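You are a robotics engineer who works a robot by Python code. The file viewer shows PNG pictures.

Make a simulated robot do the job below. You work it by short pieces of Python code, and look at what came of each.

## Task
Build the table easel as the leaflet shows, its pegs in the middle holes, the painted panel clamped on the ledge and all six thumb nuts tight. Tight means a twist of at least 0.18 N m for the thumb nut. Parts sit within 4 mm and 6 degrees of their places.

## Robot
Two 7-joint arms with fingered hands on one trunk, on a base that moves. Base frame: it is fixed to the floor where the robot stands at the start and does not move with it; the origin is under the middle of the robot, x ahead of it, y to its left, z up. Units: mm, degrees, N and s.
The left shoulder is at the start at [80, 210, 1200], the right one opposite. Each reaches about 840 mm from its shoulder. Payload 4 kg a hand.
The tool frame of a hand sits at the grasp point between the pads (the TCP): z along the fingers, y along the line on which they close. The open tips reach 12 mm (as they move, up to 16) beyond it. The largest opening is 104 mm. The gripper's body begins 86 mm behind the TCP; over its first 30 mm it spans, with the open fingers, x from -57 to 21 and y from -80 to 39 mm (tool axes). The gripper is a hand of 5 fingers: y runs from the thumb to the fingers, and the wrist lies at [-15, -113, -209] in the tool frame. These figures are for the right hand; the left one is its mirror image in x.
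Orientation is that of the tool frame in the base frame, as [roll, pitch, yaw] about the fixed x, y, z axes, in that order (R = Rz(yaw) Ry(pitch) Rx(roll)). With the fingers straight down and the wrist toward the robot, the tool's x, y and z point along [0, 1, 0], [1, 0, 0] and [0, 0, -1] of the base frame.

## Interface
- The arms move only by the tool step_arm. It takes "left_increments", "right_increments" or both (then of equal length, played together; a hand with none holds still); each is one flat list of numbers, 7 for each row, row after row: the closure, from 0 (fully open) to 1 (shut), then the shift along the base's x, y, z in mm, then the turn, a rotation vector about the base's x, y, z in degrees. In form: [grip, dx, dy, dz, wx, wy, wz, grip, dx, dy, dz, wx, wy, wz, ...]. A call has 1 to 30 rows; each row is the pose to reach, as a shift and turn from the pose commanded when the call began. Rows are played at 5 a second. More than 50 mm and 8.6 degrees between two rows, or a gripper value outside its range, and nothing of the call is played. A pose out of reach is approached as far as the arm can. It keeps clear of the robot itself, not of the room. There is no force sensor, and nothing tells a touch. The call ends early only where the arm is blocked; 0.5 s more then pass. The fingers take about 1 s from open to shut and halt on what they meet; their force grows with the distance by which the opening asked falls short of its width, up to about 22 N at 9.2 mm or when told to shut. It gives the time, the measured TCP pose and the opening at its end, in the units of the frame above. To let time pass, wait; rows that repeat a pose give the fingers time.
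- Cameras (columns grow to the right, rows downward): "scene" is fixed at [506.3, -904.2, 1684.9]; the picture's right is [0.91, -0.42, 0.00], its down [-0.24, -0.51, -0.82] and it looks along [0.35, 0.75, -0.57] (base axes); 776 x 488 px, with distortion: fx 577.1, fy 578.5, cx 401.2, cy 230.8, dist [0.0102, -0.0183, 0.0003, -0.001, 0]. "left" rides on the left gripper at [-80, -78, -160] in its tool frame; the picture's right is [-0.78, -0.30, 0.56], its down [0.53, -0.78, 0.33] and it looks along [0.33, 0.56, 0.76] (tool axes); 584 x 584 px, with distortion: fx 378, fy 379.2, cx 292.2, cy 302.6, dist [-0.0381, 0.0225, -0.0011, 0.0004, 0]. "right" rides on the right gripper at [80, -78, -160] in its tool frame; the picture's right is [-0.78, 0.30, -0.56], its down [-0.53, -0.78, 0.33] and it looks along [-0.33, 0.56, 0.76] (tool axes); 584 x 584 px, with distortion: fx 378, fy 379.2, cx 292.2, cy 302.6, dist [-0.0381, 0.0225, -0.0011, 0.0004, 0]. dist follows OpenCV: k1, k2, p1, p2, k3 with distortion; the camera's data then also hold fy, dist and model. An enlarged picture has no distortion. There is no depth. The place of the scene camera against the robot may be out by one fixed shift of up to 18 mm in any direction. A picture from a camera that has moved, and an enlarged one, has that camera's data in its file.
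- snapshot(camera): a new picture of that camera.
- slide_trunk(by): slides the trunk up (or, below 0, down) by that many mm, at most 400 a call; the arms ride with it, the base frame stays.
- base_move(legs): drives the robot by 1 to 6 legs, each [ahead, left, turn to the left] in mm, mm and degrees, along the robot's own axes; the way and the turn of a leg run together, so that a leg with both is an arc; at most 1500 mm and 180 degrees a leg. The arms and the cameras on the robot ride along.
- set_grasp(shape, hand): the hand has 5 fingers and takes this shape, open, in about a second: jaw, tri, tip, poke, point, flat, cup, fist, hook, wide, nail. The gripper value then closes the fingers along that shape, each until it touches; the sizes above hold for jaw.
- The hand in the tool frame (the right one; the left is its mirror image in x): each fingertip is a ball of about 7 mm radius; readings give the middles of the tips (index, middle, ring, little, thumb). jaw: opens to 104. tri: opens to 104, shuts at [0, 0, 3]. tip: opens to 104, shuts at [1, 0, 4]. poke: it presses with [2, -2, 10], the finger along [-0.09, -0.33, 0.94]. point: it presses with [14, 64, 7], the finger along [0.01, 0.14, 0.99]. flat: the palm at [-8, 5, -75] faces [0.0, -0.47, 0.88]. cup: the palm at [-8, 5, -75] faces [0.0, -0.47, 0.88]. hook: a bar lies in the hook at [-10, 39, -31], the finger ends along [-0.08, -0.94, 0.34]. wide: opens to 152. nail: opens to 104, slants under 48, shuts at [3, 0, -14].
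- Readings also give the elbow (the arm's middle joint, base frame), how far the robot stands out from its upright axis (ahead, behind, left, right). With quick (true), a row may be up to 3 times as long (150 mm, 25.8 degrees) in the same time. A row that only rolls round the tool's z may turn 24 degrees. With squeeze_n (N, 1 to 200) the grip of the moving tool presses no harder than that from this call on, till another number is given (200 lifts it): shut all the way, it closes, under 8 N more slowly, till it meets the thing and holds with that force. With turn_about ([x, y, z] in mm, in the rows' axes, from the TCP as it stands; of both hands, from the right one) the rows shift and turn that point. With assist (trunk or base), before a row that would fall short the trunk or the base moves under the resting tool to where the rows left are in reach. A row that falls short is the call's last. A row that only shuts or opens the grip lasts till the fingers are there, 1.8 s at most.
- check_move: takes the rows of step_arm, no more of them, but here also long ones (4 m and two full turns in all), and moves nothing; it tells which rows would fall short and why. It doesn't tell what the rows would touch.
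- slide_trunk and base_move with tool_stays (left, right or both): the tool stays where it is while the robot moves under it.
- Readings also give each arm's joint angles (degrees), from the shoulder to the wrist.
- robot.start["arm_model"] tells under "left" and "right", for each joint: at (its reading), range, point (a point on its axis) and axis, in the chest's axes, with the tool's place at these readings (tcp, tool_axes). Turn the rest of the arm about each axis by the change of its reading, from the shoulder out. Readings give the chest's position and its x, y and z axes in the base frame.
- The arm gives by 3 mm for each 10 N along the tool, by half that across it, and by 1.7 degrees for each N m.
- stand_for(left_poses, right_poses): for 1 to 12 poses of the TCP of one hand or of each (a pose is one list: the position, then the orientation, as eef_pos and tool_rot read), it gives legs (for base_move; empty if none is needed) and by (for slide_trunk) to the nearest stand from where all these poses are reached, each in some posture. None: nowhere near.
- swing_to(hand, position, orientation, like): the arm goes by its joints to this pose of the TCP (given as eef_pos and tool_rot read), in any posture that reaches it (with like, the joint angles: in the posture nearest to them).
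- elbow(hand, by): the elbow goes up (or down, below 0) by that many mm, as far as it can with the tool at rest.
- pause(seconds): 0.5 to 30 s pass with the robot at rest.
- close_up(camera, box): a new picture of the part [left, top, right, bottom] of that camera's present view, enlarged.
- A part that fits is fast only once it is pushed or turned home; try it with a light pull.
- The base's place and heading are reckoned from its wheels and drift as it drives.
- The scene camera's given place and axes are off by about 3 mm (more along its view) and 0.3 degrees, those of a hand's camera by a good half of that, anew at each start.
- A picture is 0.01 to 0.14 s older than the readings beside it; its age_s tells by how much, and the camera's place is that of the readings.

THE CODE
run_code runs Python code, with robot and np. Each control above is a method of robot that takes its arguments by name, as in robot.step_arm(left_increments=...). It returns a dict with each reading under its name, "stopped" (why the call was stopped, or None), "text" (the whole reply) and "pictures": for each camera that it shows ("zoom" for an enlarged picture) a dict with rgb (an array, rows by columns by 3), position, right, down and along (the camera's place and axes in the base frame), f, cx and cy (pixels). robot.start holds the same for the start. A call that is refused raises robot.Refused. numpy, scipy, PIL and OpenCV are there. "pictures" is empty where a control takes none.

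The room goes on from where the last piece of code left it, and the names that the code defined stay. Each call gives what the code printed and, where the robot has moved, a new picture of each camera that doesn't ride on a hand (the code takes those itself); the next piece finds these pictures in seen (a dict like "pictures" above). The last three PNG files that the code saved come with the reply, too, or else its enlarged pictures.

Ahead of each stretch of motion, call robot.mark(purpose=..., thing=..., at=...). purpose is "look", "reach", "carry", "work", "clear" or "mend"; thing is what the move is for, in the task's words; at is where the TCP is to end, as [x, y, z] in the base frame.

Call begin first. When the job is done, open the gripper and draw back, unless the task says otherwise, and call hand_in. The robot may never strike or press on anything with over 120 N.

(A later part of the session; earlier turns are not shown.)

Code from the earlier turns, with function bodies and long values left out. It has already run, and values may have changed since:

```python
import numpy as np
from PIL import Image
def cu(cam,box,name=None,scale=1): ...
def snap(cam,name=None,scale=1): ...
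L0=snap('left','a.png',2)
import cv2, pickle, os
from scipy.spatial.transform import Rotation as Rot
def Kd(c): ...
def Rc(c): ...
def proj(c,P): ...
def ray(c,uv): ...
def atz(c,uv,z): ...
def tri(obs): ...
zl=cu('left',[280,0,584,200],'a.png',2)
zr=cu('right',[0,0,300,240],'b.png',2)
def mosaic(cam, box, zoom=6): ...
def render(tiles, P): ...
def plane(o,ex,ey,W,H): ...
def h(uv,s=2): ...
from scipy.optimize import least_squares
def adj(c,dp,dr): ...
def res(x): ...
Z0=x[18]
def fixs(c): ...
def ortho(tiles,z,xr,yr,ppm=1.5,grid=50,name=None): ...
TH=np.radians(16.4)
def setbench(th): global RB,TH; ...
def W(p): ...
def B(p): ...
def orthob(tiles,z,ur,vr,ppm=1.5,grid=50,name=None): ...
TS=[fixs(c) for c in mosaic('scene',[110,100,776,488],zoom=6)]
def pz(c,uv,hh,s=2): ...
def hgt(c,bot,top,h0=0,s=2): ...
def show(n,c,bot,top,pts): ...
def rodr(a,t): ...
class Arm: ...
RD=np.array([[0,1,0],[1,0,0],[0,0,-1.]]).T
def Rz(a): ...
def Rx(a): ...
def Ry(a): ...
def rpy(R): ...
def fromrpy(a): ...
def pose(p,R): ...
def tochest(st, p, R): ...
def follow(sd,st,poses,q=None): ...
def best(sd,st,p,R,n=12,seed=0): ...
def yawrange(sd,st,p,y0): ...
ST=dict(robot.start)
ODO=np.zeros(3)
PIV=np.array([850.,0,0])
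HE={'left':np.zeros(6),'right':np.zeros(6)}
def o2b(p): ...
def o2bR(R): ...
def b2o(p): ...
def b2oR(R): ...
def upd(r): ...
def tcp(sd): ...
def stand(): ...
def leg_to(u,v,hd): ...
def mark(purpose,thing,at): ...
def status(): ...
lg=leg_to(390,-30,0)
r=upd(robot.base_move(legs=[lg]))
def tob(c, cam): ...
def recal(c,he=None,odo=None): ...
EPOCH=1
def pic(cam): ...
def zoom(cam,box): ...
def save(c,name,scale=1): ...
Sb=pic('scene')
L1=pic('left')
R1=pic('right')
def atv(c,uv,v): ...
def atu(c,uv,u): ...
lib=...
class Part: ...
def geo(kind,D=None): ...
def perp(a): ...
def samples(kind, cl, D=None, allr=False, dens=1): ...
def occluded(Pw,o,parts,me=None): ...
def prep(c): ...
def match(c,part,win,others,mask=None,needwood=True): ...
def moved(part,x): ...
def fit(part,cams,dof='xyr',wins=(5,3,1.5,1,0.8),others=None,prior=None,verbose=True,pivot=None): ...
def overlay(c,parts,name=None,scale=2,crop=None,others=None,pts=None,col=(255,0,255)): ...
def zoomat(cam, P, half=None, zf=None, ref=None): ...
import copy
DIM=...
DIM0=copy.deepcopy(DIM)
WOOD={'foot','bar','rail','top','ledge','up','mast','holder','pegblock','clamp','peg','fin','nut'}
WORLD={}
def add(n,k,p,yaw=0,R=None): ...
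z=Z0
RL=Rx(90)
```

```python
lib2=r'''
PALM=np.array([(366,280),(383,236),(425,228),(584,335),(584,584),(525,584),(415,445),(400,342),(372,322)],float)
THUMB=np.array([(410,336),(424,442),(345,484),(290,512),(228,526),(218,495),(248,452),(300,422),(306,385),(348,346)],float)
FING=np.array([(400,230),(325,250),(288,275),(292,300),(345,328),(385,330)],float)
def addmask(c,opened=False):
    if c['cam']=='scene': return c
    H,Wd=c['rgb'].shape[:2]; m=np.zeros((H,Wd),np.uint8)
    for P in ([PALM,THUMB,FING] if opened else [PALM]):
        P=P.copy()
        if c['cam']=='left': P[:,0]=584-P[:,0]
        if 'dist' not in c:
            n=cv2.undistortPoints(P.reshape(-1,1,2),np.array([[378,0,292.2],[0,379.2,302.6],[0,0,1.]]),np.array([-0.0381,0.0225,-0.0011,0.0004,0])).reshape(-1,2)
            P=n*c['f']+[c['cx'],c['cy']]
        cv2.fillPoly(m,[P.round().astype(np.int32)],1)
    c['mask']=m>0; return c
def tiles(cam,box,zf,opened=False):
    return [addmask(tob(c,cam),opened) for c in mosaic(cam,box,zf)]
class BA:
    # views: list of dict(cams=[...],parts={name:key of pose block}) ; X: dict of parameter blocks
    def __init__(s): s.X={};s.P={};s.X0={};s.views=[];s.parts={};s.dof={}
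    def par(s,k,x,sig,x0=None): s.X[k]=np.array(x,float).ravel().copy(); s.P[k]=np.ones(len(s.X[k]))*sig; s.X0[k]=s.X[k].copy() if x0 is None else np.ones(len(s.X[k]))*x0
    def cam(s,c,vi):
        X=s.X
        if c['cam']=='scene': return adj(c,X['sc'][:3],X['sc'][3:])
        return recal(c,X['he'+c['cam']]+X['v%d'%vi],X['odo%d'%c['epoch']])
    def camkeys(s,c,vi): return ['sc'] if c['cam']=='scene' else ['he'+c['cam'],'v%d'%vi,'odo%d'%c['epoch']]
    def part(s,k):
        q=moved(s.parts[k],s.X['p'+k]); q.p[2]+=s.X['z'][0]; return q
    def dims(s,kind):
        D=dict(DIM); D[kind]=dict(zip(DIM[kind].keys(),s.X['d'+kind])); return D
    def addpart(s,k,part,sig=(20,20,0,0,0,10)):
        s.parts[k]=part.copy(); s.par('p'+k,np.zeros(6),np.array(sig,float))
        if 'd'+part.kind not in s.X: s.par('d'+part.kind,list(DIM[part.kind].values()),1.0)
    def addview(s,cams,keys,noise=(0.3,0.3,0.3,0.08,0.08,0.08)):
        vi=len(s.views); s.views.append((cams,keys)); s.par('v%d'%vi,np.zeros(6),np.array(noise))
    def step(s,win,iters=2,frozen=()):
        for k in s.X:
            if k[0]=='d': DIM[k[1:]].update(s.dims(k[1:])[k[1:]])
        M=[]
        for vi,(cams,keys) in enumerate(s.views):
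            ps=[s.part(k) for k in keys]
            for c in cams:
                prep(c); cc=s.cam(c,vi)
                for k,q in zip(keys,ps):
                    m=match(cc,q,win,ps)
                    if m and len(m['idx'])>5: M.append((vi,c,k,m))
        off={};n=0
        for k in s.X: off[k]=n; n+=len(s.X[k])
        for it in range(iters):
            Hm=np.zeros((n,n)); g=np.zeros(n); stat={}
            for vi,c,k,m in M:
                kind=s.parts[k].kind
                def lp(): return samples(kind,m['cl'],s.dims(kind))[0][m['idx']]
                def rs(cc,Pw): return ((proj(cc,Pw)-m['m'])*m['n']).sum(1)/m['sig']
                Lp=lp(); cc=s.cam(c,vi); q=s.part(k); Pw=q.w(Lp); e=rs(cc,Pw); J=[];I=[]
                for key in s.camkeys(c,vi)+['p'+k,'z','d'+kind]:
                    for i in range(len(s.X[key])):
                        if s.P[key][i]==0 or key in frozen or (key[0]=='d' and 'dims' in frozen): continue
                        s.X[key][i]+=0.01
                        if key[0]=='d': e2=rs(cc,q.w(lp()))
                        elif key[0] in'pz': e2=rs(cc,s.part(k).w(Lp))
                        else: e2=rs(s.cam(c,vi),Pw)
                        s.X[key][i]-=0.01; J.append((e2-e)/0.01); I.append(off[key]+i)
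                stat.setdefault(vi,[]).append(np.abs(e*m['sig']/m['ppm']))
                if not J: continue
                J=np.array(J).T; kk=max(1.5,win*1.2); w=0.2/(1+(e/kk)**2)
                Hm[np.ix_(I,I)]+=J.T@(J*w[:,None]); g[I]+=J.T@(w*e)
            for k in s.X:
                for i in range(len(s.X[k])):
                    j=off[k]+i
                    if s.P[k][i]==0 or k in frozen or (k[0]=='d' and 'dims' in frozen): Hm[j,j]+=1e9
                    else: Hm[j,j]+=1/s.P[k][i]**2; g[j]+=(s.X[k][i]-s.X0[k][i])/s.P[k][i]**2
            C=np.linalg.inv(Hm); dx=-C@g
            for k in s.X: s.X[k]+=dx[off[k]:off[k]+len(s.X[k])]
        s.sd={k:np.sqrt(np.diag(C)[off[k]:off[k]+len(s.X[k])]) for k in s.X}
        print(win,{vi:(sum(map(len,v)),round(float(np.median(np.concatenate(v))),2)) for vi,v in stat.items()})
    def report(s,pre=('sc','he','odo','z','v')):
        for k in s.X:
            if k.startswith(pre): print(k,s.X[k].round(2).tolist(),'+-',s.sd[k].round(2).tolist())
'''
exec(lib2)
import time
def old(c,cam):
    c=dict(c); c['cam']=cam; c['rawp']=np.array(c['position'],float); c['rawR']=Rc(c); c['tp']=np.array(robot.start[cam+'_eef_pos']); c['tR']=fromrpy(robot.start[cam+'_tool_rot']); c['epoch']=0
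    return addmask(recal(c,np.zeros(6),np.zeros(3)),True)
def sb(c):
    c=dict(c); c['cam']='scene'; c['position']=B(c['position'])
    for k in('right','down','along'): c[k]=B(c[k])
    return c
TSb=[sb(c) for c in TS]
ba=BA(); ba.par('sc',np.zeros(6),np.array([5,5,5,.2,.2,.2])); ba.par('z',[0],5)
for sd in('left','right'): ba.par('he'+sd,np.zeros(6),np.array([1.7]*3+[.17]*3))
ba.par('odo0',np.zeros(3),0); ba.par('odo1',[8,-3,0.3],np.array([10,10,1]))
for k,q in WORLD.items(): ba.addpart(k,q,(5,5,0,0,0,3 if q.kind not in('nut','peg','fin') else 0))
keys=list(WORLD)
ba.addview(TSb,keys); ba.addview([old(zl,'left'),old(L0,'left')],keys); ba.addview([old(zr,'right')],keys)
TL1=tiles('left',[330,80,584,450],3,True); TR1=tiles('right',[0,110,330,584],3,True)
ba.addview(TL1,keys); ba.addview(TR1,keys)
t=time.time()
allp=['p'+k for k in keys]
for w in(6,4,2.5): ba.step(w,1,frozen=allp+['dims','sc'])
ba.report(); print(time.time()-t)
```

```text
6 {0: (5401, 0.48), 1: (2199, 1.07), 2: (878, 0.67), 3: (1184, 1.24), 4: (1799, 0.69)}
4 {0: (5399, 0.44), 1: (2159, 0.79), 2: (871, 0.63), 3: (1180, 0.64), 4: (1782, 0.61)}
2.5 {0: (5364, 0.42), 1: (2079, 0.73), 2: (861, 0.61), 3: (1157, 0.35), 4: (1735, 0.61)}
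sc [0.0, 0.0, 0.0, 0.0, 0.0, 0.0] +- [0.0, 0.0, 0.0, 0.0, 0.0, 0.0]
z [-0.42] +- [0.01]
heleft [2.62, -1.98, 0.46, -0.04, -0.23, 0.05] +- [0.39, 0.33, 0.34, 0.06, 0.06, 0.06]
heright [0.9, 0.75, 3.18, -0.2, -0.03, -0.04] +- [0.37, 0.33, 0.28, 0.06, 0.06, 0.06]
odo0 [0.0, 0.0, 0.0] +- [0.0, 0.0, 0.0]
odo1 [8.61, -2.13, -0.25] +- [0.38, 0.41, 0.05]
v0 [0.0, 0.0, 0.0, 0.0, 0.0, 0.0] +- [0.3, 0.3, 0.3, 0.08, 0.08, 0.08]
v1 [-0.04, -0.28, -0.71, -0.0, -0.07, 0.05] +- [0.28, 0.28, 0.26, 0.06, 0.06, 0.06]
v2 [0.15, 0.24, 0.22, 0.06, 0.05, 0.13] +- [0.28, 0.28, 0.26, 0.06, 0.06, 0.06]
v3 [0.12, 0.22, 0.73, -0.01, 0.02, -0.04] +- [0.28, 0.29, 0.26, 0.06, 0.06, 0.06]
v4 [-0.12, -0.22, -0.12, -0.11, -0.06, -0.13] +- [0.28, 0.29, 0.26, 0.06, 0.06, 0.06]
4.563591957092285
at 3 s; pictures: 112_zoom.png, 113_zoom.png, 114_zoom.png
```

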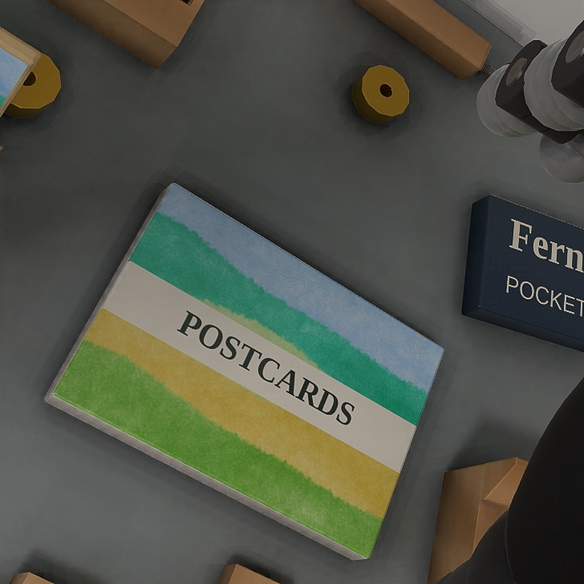

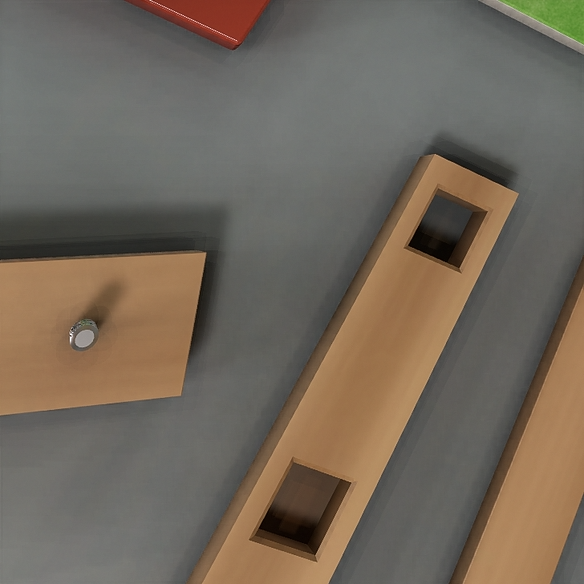

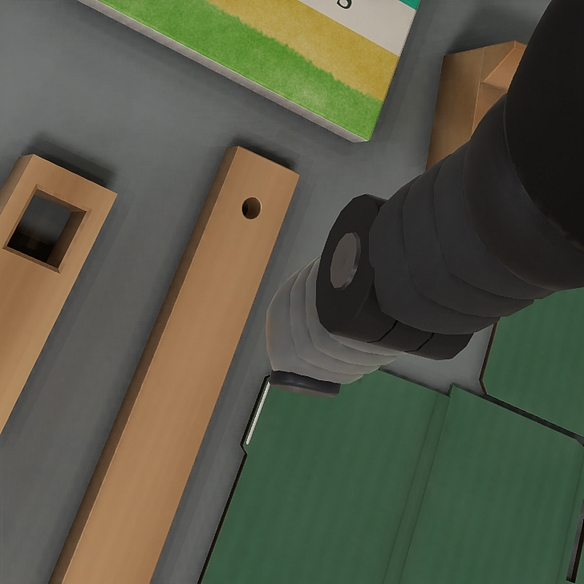

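```python
for w in(2.5,2,1.5,1,0.8,0.7): ba.step(w,2)
ba.report()
for k in keys: print(ba.part(k))
for k in DIM: print(k,{a:round(float(b),2) for a,b in DIM[k].items()})
overlay(ba.cam(addmask(R1),4),[ba.part(k) for k in keys],'a.png',others=[ba.part(k) for k in keys]);
```

```text
2.5 {0: (5363, 0.13), 1: (2083, 0.39), 2: (859, 0.15), 3: (1142, 0.06), 4: (1737, 0.12)}
2 {0: (5290, 0.11), 1: (2073, 0.35), 2: (841, 0.12), 3: (1181, 0.05), 4: (1780, 0.09)}
1.5 {0: (5259, 0.11), 1: (2072, 0.37), 2: (833, 0.12), 3: (1181, 0.05), 4: (1774, 0.09)}
1 {0: (5158, 0.1), 1: (2070, 0.36), 2: (831, 0.11), 3: (1178, 0.05), 4: (1765, 0.08)}
0.8 {0: (5104, 0.09), 1: (2062, 0.36), 2: (833, 0.11), 3: (1177, 0.05), 4: (1746, 0.08)}
0.7 {0: (5101, 0.08), 1: (2066, 0.37), 2: (830, 0.11), 3: (1177, 0.05), 4: (1734, 0.08)}
sc [2.31, -0.67, -1.92, 0.09, 0.07, 0.02] +- [1.48, 1.34, 1.32, 0.01, 0.02, 0.07]
z [-0.04] +- [1.23]
heleft [0.32, -1.85, -1.44, 0.09, -0.11, 0.02] +- [1.03, 0.96, 1.16, 0.06, 0.06, 0.09]
heright [1.73, 2.61, 1.24, 0.13, -0.1, 0.03] +- [0.93, 0.92, 1.16, 0.06, 0.06, 0.09]
odo0 [0.0, 0.0, 0.0] +- [0.0, 0.0, 0.0]
odo1 [9.28, -1.75, -0.28] +- [0.64, 0.72, 0.06]
v0 [0.0, 0.0, 0.0, 0.0, 0.0, 0.0] +- [0.3, 0.3, 0.3, 0.08, 0.08, 0.08]
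v1 [0.02, -0.28, -0.45, -0.06, -0.07, 0.04] +- [0.28, 0.29, 0.27, 0.06, 0.06, 0.06]
v2 [0.04, 0.3, -0.03, 0.0, 0.04, 0.12] +- [0.28, 0.29, 0.26, 0.06, 0.06, 0.06]
v3 [-0.01, 0.22, 0.4, 0.08, 0.05, -0.04] +- [0.28, 0.29, 0.27, 0.06, 0.06, 0.06]
v4 [0.01, -0.21, 0.07, 0.03, -0.06, -0.11] +- [0.28, 0.29, 0.26, 0.06, 0.06, 0.06]
footA p=[823.61, 348.68, 798.57] yaw=0.18 zaxis=[0.0, 0.0]
footB p=[810.62, -226.16, 798.57] yaw=-66.47 zaxis=[0.0, 0.0]
bar1 p=[971.72, 242.55, 798.57] yaw=1.21 zaxis=[0.0, 0.0]
bar2 p=[851.81, -443.45, 798.57] yaw=91.29 zaxis=[0.0, 0.0]
rail p=[818.32, -373.49, 798.57] yaw=89.47 zaxis=[0.0, 0.0]
top p=[865.66, -88.42, 798.57] yaw=90.14 zaxis=[0.0, 0.0]
ledge p=[1151.4, -202.62, 798.57] yaw=1.33 zaxis=[0.0, 0.0]
up1 p=[718.84, 83.95, 807.07] yaw=-0.30 zaxis=[-0.005, -1.0, 0.0]
up2 p=[1219.08, -161.22, 807.07] yaw=-0.47 zaxis=[-0.008, -1.0, 0.0]
mast p=[1220.59, -524.85, 807.07] yaw=0.12 zaxis=[0.002, -1.0, 0.0]
nut1 p=[719.16, -498.79, 798.57] yaw=0.00 zaxis=[0.0, 0.0]
nut2 p=[868.91, -36.3, 798.57] yaw=0.00 zaxis=[0.0, 0.0]
nut3 p=[1020.29, 78.66, 798.57] yaw=0.00 zaxis=[0.0, 0.0]
nut4 p=[1073.41, -269.24, 798.57] yaw=0.00 zaxis=[0.0, 0.0]
nut5 p=[1166.84, -401.79, 798.57] yaw=0.00 zaxis=[0.0, 0.0]
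nut6 p=[1078.0, -112.0, 798.57] yaw=0.00 zaxis=[0.0, 0.0]
holder p=[1018.4, -169.75, 798.57] yaw=0.18 zaxis=[0.0, 0.0]
panel p=[1018.79, -169.51, 808.57] yaw=0.17 zaxis=[0.0, 0.0]
pegblock p=[970.63, 8.18, 798.57] yaw=0.12 zaxis=[0.0, 0.0]
peg1 p=[970.67, 33.43, 818.57] yaw=0.00 zaxis=[0.0, 0.0]
peg2 p=[971.0, -16.76, 818.57] yaw=0.00 zaxis=[0.0, 0.0]
printer p=[828.88, 60.39, 798.57] yaw=0.54 zaxis=[0.0, 0.0]
brush p=[940.49, -213.4, 798.57] yaw=-0.04 zaxis=[0.0, 0.0]
cards p=[1021.12, -407.18, 798.57] yaw=0.15 zaxis=[0.0, 0.0]
paints p=[1138.67, -536.34, 798.57] yaw=15.17 zaxis=[0.0, 0.0]
clamp p=[995.84, -536.22, 829.57] yaw=-168.98 zaxis=[0.0, 0.0, -1.0]
fin p=[971.97, 383.12, 798.57] yaw=0.00 zaxis=[0.0, 0.0]
foot {'L': 201.07, 'W': 36.15, 'H': 29.76, 'S': 149.03, 'r': 2.93, 'T': 25.0, 'M': 20.0}
bar {'L': 196.96, 'W': 28.0, 'H': 11.43, 'S': 161.01, 'r': 3.6}
rail {'L': 197.38, 'W': 32.29, 'H': 19.85, 'S': 161.0, 'M': 20.5, 'C': 20.0}
top {'L': 196.95, 'W': 32.41, 'H': 13.75, 'S': 161.0, 'M': 11.3, 'C': 22.5}
ledge {'L': 212.97, 'F': 37.65, 'K': 16.64, 'H': 23.92, 'S': 161.0, 'M': 19.5, 'C': 19.5, 'G': 14.55, 'GW': 5.33, 'GL': 203.75}
up {'W': 17.5, 'L': 278.78, 'r': 3.1, 'T': 28.0, 'h': 91.65, 'dh': 30.24, 'M': 6.67}
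mast {'W': 17.91, 'L': 294.84, 'N': 5.9, 'r': 3.87, 'T': 9.9}
nut {'r': 12.67, 'H': 13.43, 'H0': 3.88, 'rh': 3.15}
peg {'r': 7.32, 'H': 21.62, 'rp': 3.0, 'T': 12.0}
fin {'r': 10.88, 'H': 16.0}
clamp {'W': 52.07, 'F': 20.21, 'K': 15.3, 'H': 31.57, 'M': 23.5}
printer {'W': 106.16, 'L': 118.24, 'H': 75.56}
holder {'W': 35.84, 'L': 213.35, 'H': 30.13}
panel {'W': 5.63, 'L': 198.64, 'H': 122.79}
pegblock {'W': 36.2, 'L': 90.31, 'H': 21.66}
brush {'W': 35.63, 'L': 148.3, 'H': 13.69}
cards {'W': 95.85, 'L': 140.2, 'H': 12.88}
paints {'W': 57.67, 'L': 120.87, 'H': 14.74}
at 3 s; pictures: a.png
```

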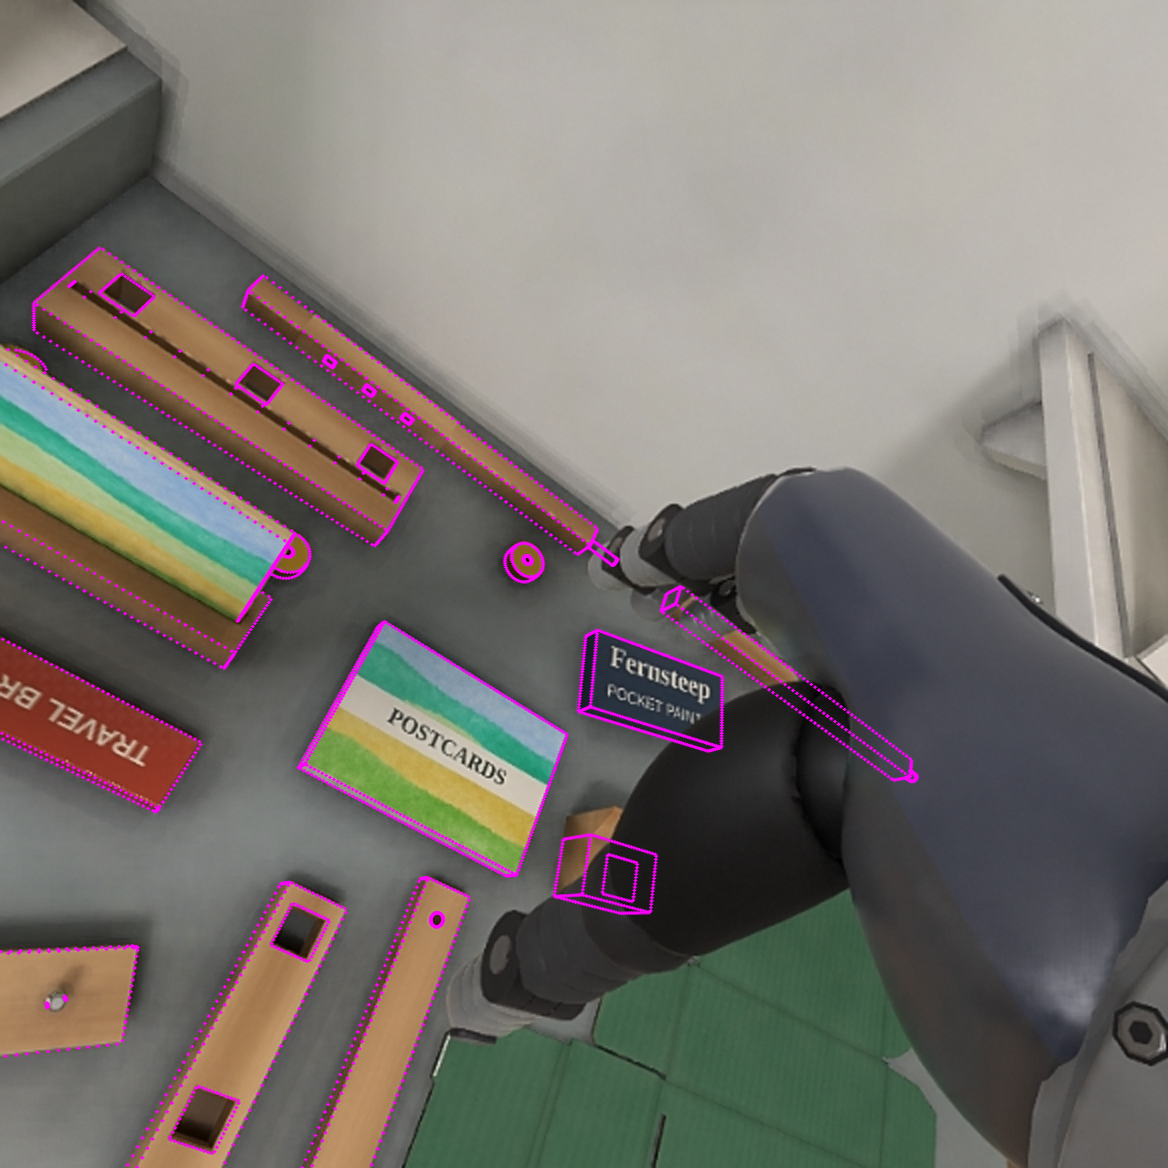

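```python
lib3=r'''
from scipy.spatial.transform import Slerp
def commit(keys=None):
    global ODO,Z0,SC2
    for sd in HE: HE[sd]=ba.X['he'+sd].copy()
    ODO=ba.X['odo%d'%EPOCH].copy(); SC2=ba.X['sc'].copy(); Z0=ZB+ba.X['z'][0]
    for k,n in (keys or {}).items(): WORLD[n]=ba.part(k); WORLD[n].name=n
def sc(c): return adj(c,SC2[:3],SC2[3:]) if c['cam']=='scene' else c
def sync(sd=None):
    for s in ([sd] if sd else ['left','right']): CMD[s]=(np.array(ST[s+'_eef_pos'],float),fromrpy(ST[s+'_tool_rot']))
def cmd(sd): return o2b(CMD[sd][0]),o2bR(CMD[sd][1])
def G(opening): return float(np.clip(1-opening/104,0,1))
def ang(A,Bm): return np.degrees(np.linalg.norm(Rot.from_matrix(Bm@A.T).as_rotvec()))
def plan(sd,wps,smooth=1,start=None):
    # wps: (p,R,grip,speed mm/s[,deg/s]); None keeps the last. Returns rows of (p,R,grip) at 5 Hz
    p,R=cmd(sd) if start is None else start[:2]; g=GRIP[sd] if start is None else start[2]; Ts=[0];Ps=[p];Rs=[R];Gs=[g]
    for w in wps:
        p2=p if w[0] is None else np.array(w[0],float); R2=R if w[1] is None else w[1]; g2=g if w[2] is None else w[2]
        v=w[3] if len(w)>3 else 200; wv=w[4] if len(w)>4 else 40
        dt=max(np.linalg.norm(p2-p)/v,ang(R,R2)/wv,abs(g2-g)/1.0,0.02)
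        if len(w)>5: dt=max(dt,w[5])
        Ts.append(Ts[-1]+dt);Ps.append(p2);Rs.append(R2);Gs.append(g2); p,R,g=p2,R2,g2
    Ts=np.array(Ts);Ps=np.array(Ps); Tt=Ts[-1]; sl=Slerp(Ts,Rot.from_matrix(np.array(Rs)))
    pad=0.2*smooth if Tt>0.3 else 0
    n=int(np.ceil((Tt+pad)/0.2-1e-6)); tt=np.arange(1,n+1)/n*(Tt+pad)-pad/2; rows=[]
    for t in tt:
        ts=np.clip(t+np.linspace(-pad/2,pad/2,7),0,Tt)
        P=np.stack([np.interp(ts,Ts,Ps[:,i]) for i in range(3)],1).mean(0)
        rows.append((P,sl(ts).mean().as_matrix(),float(np.interp(np.clip(t,0,Tt),Ts,Gs))))
    rows[-1]=(Ps[-1],Rs[-1],Gs[-1]); return rows
def incs(sd,rows):
    p0,R0=CMD[sd]; out=[]
    for p,R,g in rows: out+=[float(np.clip(g,0,1)),*map(float,b2o(p)-p0),*map(float,Rot.from_matrix(b2oR(R)@R0.T).as_rotvec(degrees=True))]
    return out
def check(**kw):
    a={}
    n=max(len(r) for r in kw.values()); st=int(np.ceil(n/30))
    for sd,rows in kw.items():
        rows=rows+[rows[-1]]*(n-len(rows)); a[sd+'_increments']=incs(sd,rows[::-1][::st][::-1])
    t=robot.check_move(**a)['text']; print(t); return t
def play(quiet=False,opts=None,**kw):
    n=max(len(r) for r in kw.values()); kw={sd:r+[r[-1]]*(n-len(r)) for sd,r in kw.items()}
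    nch=int(np.ceil(n/30)); ed=np.linspace(0,n,nch+1).round().astype(int)
    for a,b in zip(ed[:-1],ed[1:]):
        r=upd(robot.step_arm(**{sd+'_increments':incs(sd,rows[a:b]) for sd,rows in kw.items()},**(opts or {})))
        for sd,rows in kw.items(): CMD[sd]=(b2o(rows[b-1][0]),b2oR(rows[b-1][1])); GRIP[sd]=rows[b-1][2]
        if r.get('stopped'):
            print(r['text']); 
            for sd in kw: sync(sd)
            raise RuntimeError('stopped')
    if not quiet:
        for sd in kw: err(sd)
    return r
def err(sd,pr=True):
    p,R=tcp(sd); pc,Rc_=cmd(sd); e=p-pc; w=Rot.from_matrix(R@Rc_.T).as_rotvec(degrees=True)
    if pr: print(sd,'at',p.round(1).tolist(),'off',e.round(1).tolist(),w.round(2).tolist(),'open',ST[sd+'_opening'],'q',np.round(ST[sd+'_joint angles']).astype(int).tolist(),'t',ST['t'])
    return e,w
def go(sd,*wps,opts=None,quiet=False,smooth=1): return play(quiet,opts,**{sd:plan(sd,wps,smooth)})
def grip(sd,g,sq=None,n=1):
    p,R=cmd(sd); r=play(True,dict(squeeze_n=sq) if sq else None,**{sd:[(p,R,g)]*n}); err(sd); print('  tips',ST[sd+'_fingertips']); return r
def hview(sd,box=(0,0,584,584),zf=2.2,opened=False): return tiles(sd,list(box),zf,opened)
def sview(P,zf=None): return sc(zoomat('scene',P,zf=zf,ref=Sref))
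def mini(name,ims,h=700):
    ims=[i['rgb'] if isinstance(i,dict) else i for i in ims]
    Image.fromarray(np.concatenate([cv2.resize(i,(int(i.shape[1]*h/i.shape[0]),h),interpolation=cv2.INTER_CUBIC if i.shape[0]<h else cv2.INTER_AREA) for i in ims],1)).save(name)
'''
exec(lib3)
ZB=ba.parts['footA'].p[2]
CMD={};GRIP={'left':0.,'right':0.}; sync()
commit({k:k for k in keys}); Sref=sc(pic('scene'))
status()
fB_=WORLD['footB']; yw=fB_.yaw()+90; Rg=Rz(yw)@RD
pg=fB_.p+Rg[:,0]*4; pg[2]=Z0+21
rows=plan('right',[(pg+[0,0,70],Rg,G(64),220)])
check(right=rows)
rows2=plan('right',[(pg,Rg,G(64)),(pg+[0,0,120],Rg,None),([824,188,940],Rz(90)@RD,None),([824,188,820],None,None)])
check(right=rows2)
```

```text
left [ 741.4  363.4 1094.1] rot [-0.2  0.2  0.2] open 103.9 jaw q [-89, -66, 139, 119, 78, -107, 10] elb [458.0, 445.0, 1066.0]
right [ 939.2 -355.7 1067.2] rot [-0.   0.3  0.1] open 103.7 jaw q [-18, 75, 58, 94, -40, -103, -53] elb [744.0, -136.0, 1113.0]
stand [ 394.5  -31.7    0.  1200.3] t 3.2
every row is in reach
right fingertips at the last pose, as now bent (base frame): [[870.0, 55.0, 887.0], [881.0, 42.0, 886.0], [892.0, 29.0, 890.0], [901.0, 17.0, 909.0], [784.0, -26.0, 888.0]]
every row is in reach
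right fingertips at the last pose, as now bent (base frame): [[703.0, 464.0, 818.0], [719.0, 470.0, 817.0], [736.0, 475.0, 821.0], [750.0, 477.0, 840.0], [743.0, 354.0, 818.0]]
at 3 s; pictures: scene
```

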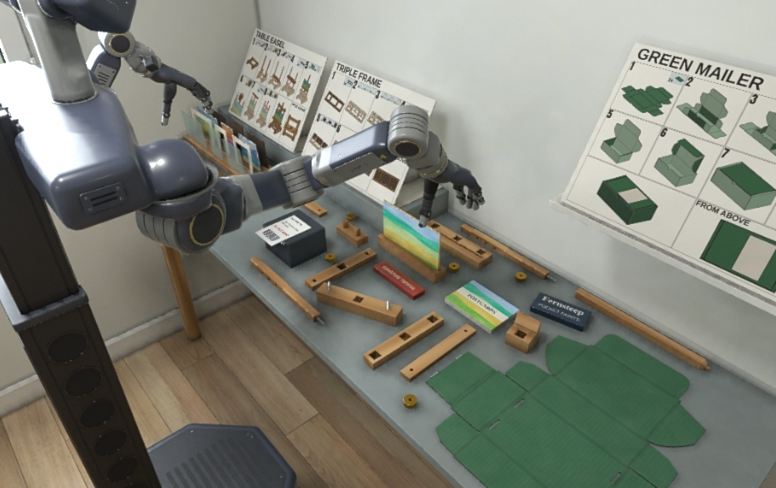

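```python
mark('reach','second foot',pg)
play(right=rows); print(ST['right_fingertips'])
T=hview('right'); c=pic('right')
q=fit(WORLD['footB'],T)
ba.addview(T,keys)
for w in(1.5,0.8): ba.step(w,2)
ba.report(('sc','he','odo1','z','v5')); commit({k:k for k in keys})
overlay(recal(c),WORLD.values(),'a.png',1.5); s=sview([WORLD['footB'].p+[0,0,130],WORLD['footB'].p],4); save(s,'b.png',1.5)
```

```text
right at [808.2, -223.9, 889.9] off [-0.8, -1.4, 0.3] [-0.14, -0.17, -0.32] open 65.1 q [-61, 43, 94, 122, -10, -99, -68] t 5.7
[[5.9, 38.0, 4.5], [-11.0, 39.0, 3.7], [-26.9, 40.5, -0.1], [-42.0, 42.2, -12.9], [0.4, -39.9, 3.1]]
footB p=[812.2, -226.28, 798.57] yaw=-66.48 zaxis=[0.0, 0.0] d [1.58, -0.11, 0.0, 0.0, 0.0, -0.01] sd [0.02, 0.03, 0.03] [(79, 0.16), (35, 0.14), (74, 0.15), (42, 0.16)]
1.5 {0: (5194, 0.09), 1: (2066, 0.37), 2: (833, 0.12), 3: (1180, 0.05), 4: (1770, 0.09), 5: (934, 0.25)}
0.8 {0: (5076, 0.08), 1: (2073, 0.37), 2: (833, 0.12), 3: (1177, 0.05), 4: (1743, 0.08), 5: (926, 0.08)}
sc [3.23, 1.75, -2.68, 0.1, 0.08, -0.02] +- [1.11, 0.97, 1.3, 0.01, 0.02, 0.06]
z [0.8] +- [1.2]
heleft [1.64, -0.48, -1.66, 0.1, -0.12, 0.07] +- [0.85, 0.84, 1.16, 0.06, 0.06, 0.08]
heright [3.66, 3.08, 1.37, 0.08, -0.12, 0.07] +- [0.69, 0.69, 1.16, 0.05, 0.05, 0.07]
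odo1 [8.69, -2.95, -0.31] +- [0.58, 0.61, 0.05]
v5 [0.2, -0.36, 0.12, -0.08, -0.05, -0.0] +- [0.27, 0.27, 0.24, 0.05, 0.05, 0.05]
at 6 s; pictures: scene, a.png, b.png
```

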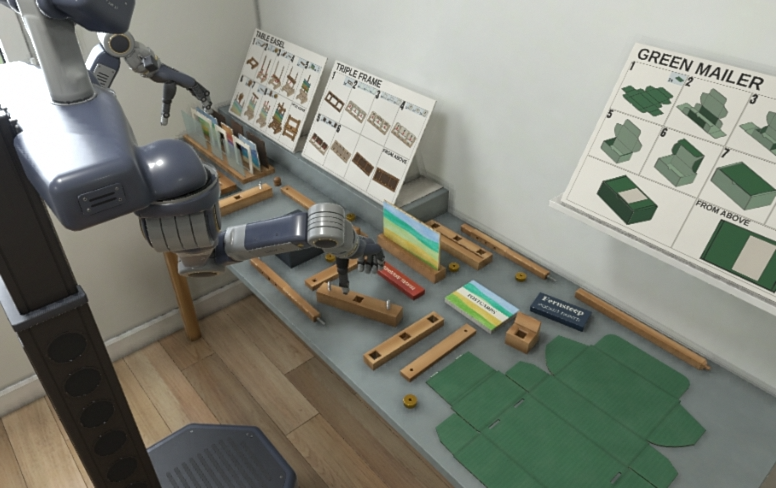

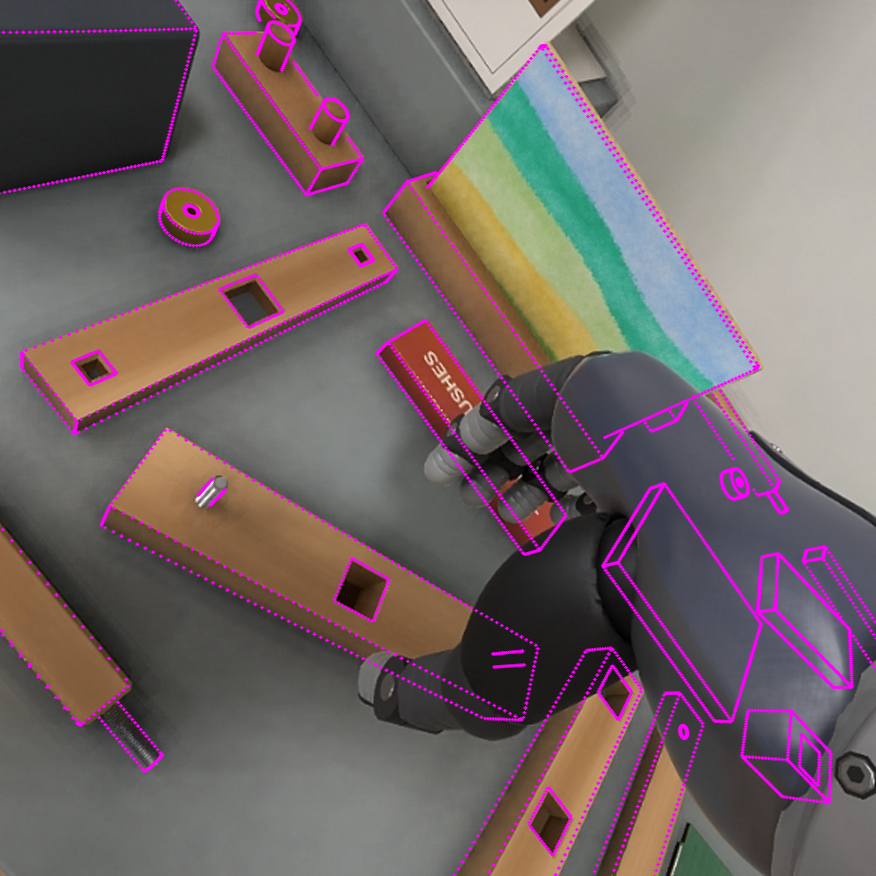

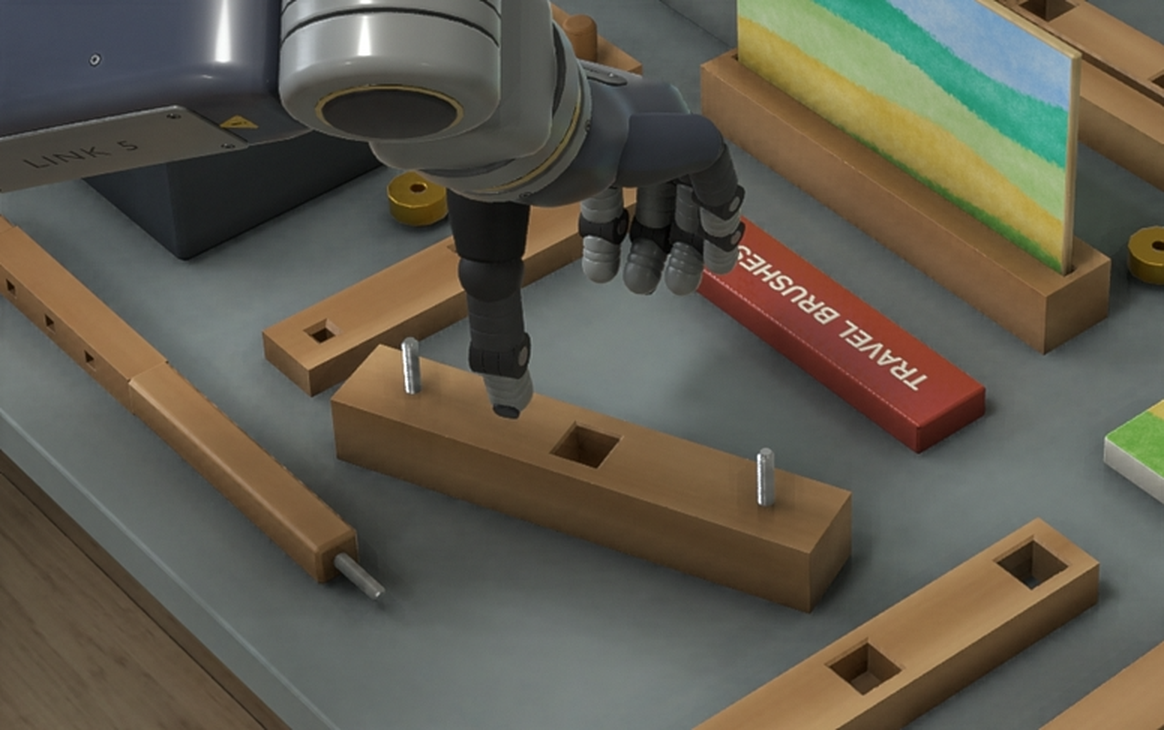

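```python
NOISE=(0.5,0.5,0.5,0.12,0.12,0.12)
for k in ba.X:
    if k[0]=='v': ba.P[k]=np.array(NOISE)
def trim(sd,k=0.6):
    # fold part of the measured offset into the belief of the commanded pose
    p,R=CMD[sd]; pm=np.array(ST[sd+'_eef_pos']); Rm=fromrpy(ST[sd+'_tool_rot'])
    CMD[sd]=(p+k*(pm-p),Rot.from_rotvec(k*Rot.from_matrix(Rm@R.T).as_rotvec()).as_matrix()@R)
for w in(0.8,): ba.step(w,2)
ba.report(('sc','he','odo1','z','v')); commit({k:k for k in keys})
trim('right')
fB_=WORLD['footB']; yw=fB_.yaw()+90; Rg=Rz(yw)@RD
pg=fB_.p+Rg[:,0]*4; pg[2]=Z0+21
go('right',(pg,Rg,None,120))
Tpre=hview('right')
grip('right',1.0)
T=hview('right'); 
q=fit(WORLD['footB'],T,'xyzabr')
q0=fit(WORLD['footB'],Tpre,'xyzabr')
overlay(pic('right'),[q],'a.png',1.5); s=sview([WORLD['footB'].p+[0,0,30]],6); overlay(s,[WORLD['footB']],'b.png',1.5);
```

```text
0.8 {0: (5075, 0.08), 1: (2071, 0.34), 2: (833, 0.11), 3: (1177, 0.05), 4: (1739, 0.08), 5: (1049, 0.09)}
sc [2.82, 0.74, -3.28, 0.12, 0.06, -0.01] +- [1.3, 1.14, 1.31, 0.01, 0.02, 0.07]
z [0.32] +- [1.22]
heleft [1.18, -0.84, -1.91, 0.12, -0.1, 0.04] +- [0.94, 0.92, 1.18, 0.08, 0.08, 0.09]
heright [2.87, 2.66, 1.52, 0.1, -0.1, 0.02] +- [0.81, 0.8, 1.17, 0.07, 0.07, 0.09]
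odo1 [8.94, -2.61, -0.32] +- [0.7, 0.74, 0.08]
v0 [0.0, 0.0, 0.0, 0.0, 0.0, 0.0] +- [0.5, 0.5, 0.5, 0.12, 0.12, 0.12]
v1 [0.2, -0.59, -0.92, -0.04, -0.1, 0.07] +- [0.45, 0.46, 0.42, 0.08, 0.08, 0.08]
v2 [-0.11, 0.67, -0.1, 0.04, 0.04, 0.17] +- [0.44, 0.46, 0.38, 0.07, 0.07, 0.08]
v3 [-0.1, 0.52, 0.75, 0.1, 0.05, -0.05] +- [0.45, 0.47, 0.43, 0.09, 0.08, 0.09]
v4 [0.04, 0.16, -0.01, 0.05, -0.05, -0.1] +- [0.41, 0.41, 0.34, 0.07, 0.07, 0.07]
v5 [0.32, -0.6, 0.24, -0.04, -0.05, -0.05] +- [0.41, 0.41, 0.36, 0.07, 0.07, 0.07]
right at [808.0, -223.2, 819.6] off [-1.1, -1.0, -0.3] [-0.22, 0.01, 0.38] open 64.9 q [-70, 40, 108, 114, -2, -86, -72] t 6.9
right at [808.2, -223.1, 819.7] off [-1.0, -0.9, -0.2] [-0.31, -0.03, 0.38] open 27.9 q [-70, 40, 108, 114, -2, -86, -72] t 9.0
  tips [[5.4, 20.4, 3.7], [-10.8, 19.8, 3.4], [-27.7, 19.3, 0.1], [-43.6, 16.9, -11.4], [2.2, -24.1, 2.9]]
footB p=[808.37, -226.48, 799.64] yaw=-70.52 zaxis=[0.3, 0.1] d [-2.37, -0.64, 0.71, -0.08, 0.31, -4.02] sd [0.05, 0.03, 0.09, 0.05, 0.07, 0.02] [(9, 0.11), (3, 0.05), (65, 0.05), (54, 0.04), (3, 0.05), (23, 0.03), (48, 0.02), (28, 0.04)]
footB p=[812.13, -225.23, 799.14] yaw=-66.55 zaxis=[-0.0, -0.1] d [1.39, 0.61, 0.21, 0.05, -0.03, -0.05] sd [0.05, 0.04, 0.1, 0.06, 0.07, 0.03] [(8, 0.09), (3, 0.06), (67, 0.04), (59, 0.02), (4, 0.01), (25, 0.02), (45, 0.02), (18, 0.02)]
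at 9 s; pictures: scene, a.png, b.png
```

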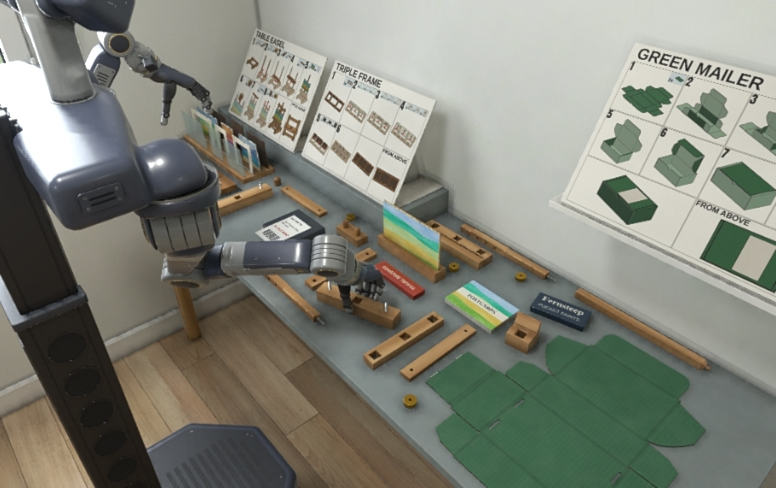

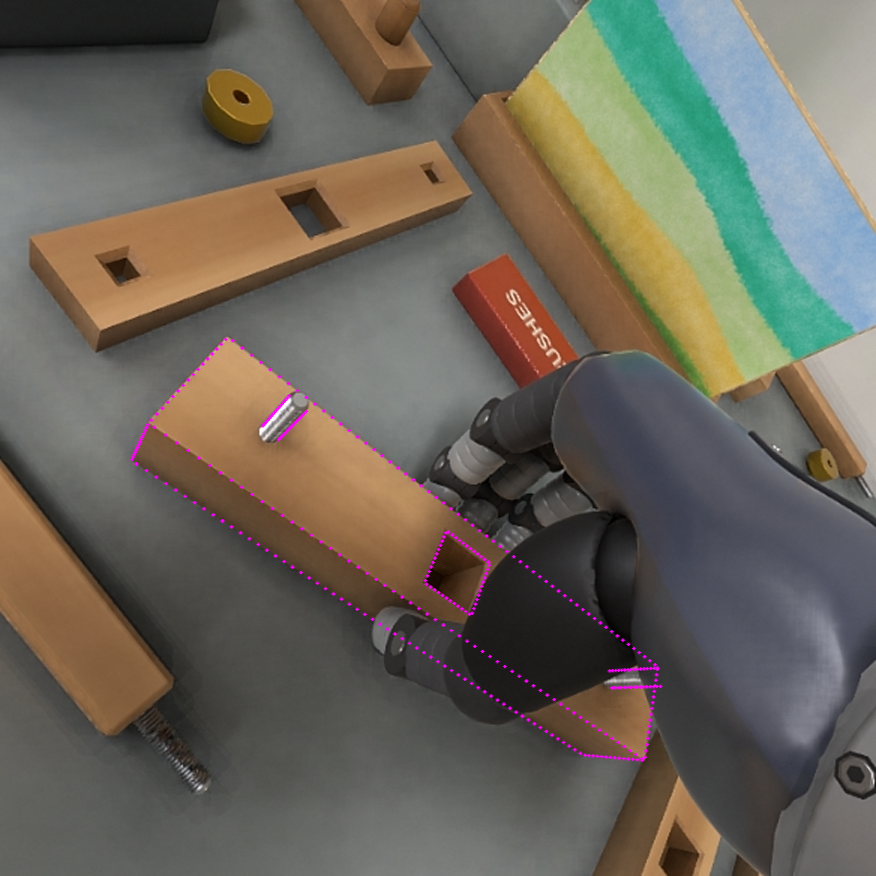

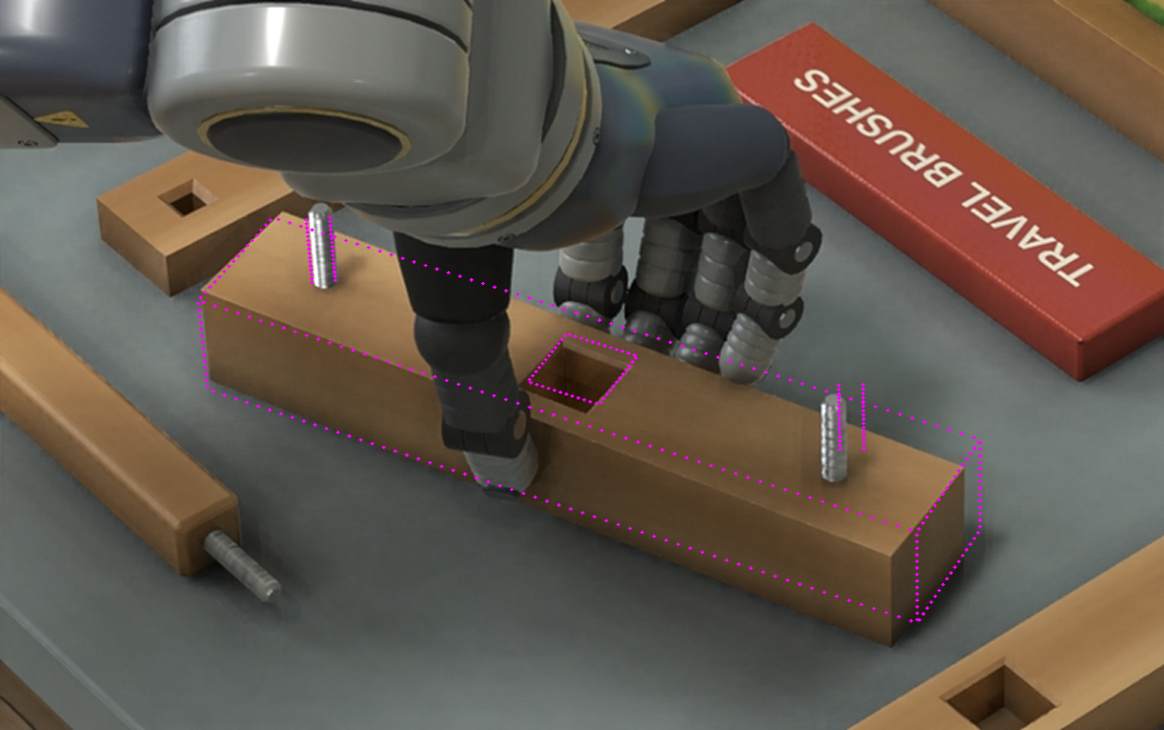

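```python
HOLD={}
def hold(sd,q):
    p,R=tcp(sd); HOLD[sd]=(q.name,q.kind,(q.p-p)@R,R.T@q.R); WORLD[q.name]=q
    print('in hand',HOLD[sd][2].round(2),Rot.from_matrix(HOLD[sd][3]).as_euler('xyz',degrees=True).round(2))
def held(sd,c=False):
    n,k,pr,Rr=HOLD[sd]; p,R=cmd(sd) if c else tcp(sd); q=Part(n,k,p+R@pr,R=R@Rr)
    if not c: WORLD[n]=q
    return q
def tool_for(sd,p,R):
    n,k,pr,Rr=HOLD[sd]; Rt=R@Rr.T; return np.array(p,float)-Rt@pr,Rt
def refit(sd,T,wins=(3,1.5,1,0.7),dof='xyzabr',**kw):
    q=fit(held(sd),T,dof,wins,**kw); hold(sd,q); return q
hold('right',q); trim('right')
A=WORLD['footA']; pt=A.w([0,-161,0]); p1,R1_=tool_for('right',pt,A.R)
p0,R0_=cmd('right')
mark('carry','second foot',p1)
wps=[(p0+[0,0,40],None,None,120),([812,-170,945],Rz(15)@R0_,None,200),([822,130,945],R1_,None,200),(p1+[0,0,100],R1_,None,200),(p1+[0,0,12],R1_,None,120)]
go('right',*wps)
T=hview('right'); q=refit('right',T)
TL=tiles('left',[330,200,584,500],3,True)
qa=fit(A,T); qa2=fit(A,TL); qb2=fit(q,TL,'xyzr')
overlay(pic('right'),[q,qa],'a.png',1.5); overlay(pic('left'),[qb2,qa2],'b.png',1.5);
```

```text
in hand [-3.1 -1.1 20.1] [ 179.8   -0.3 -175.6]
right at [820.2, 188.1, 830.1] off [-1.1, -0.3, -0.9] [0.16, 0.38, -0.15] open 25.9 q [-66, 55, 60, 57, -9, -82, -77] t 13.1
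footB p=[823.32, 188.83, 810.35] yaw=1.22 zaxis=[0.9, -0.0] d [-0.04, 1.5, 0.33, -0.13, 0.52, 1.24] sd [0.04, 0.05, 0.09, 0.07, 0.06, 0.03] [(8, 0.07), (3, 0.03), (65, 0.04), (54, 0.05), (3, 0.02), (24, 0.02), (49, 0.03), (27, 0.05)]
in hand [-3.1  0.4 19.8] [ 179.6   -0.9 -176.8]
footA p=[822.66, 349.01, 798.94] yaw=0.29 zaxis=[0.0, 0.0] d [-1.53, 0.38, 0.0, 0.0, 0.0, 0.15] sd [0.04, 0.04, 0.05] [(14, 0.04), (83, 0.19), (33, 0.13), (2, 0.2), (46, 0.18), (30, 0.15)]
footA p=[824.43, 346.1, 798.94] yaw=0.06 zaxis=[0.0, 0.0] d [0.24, -2.53, 0.0, 0.0, 0.0, -0.08] sd [0.03, 0.01, 0.01] [(108, 0.04), (70, 0.05), (111, 0.04), (103, 0.05)]
footB p=[825.11, 188.44, 808.85] yaw=1.30 zaxis=[0.9, -0.0] d [1.79, -0.39, -1.5, 0.0, 0.0, 0.08] sd [0.68, 0.2, 1.06, 0.03] [(12, 0.02), (37, 0.04), (12, 0.03)]
at 13 s; pictures: scene, a.png, b.png
```

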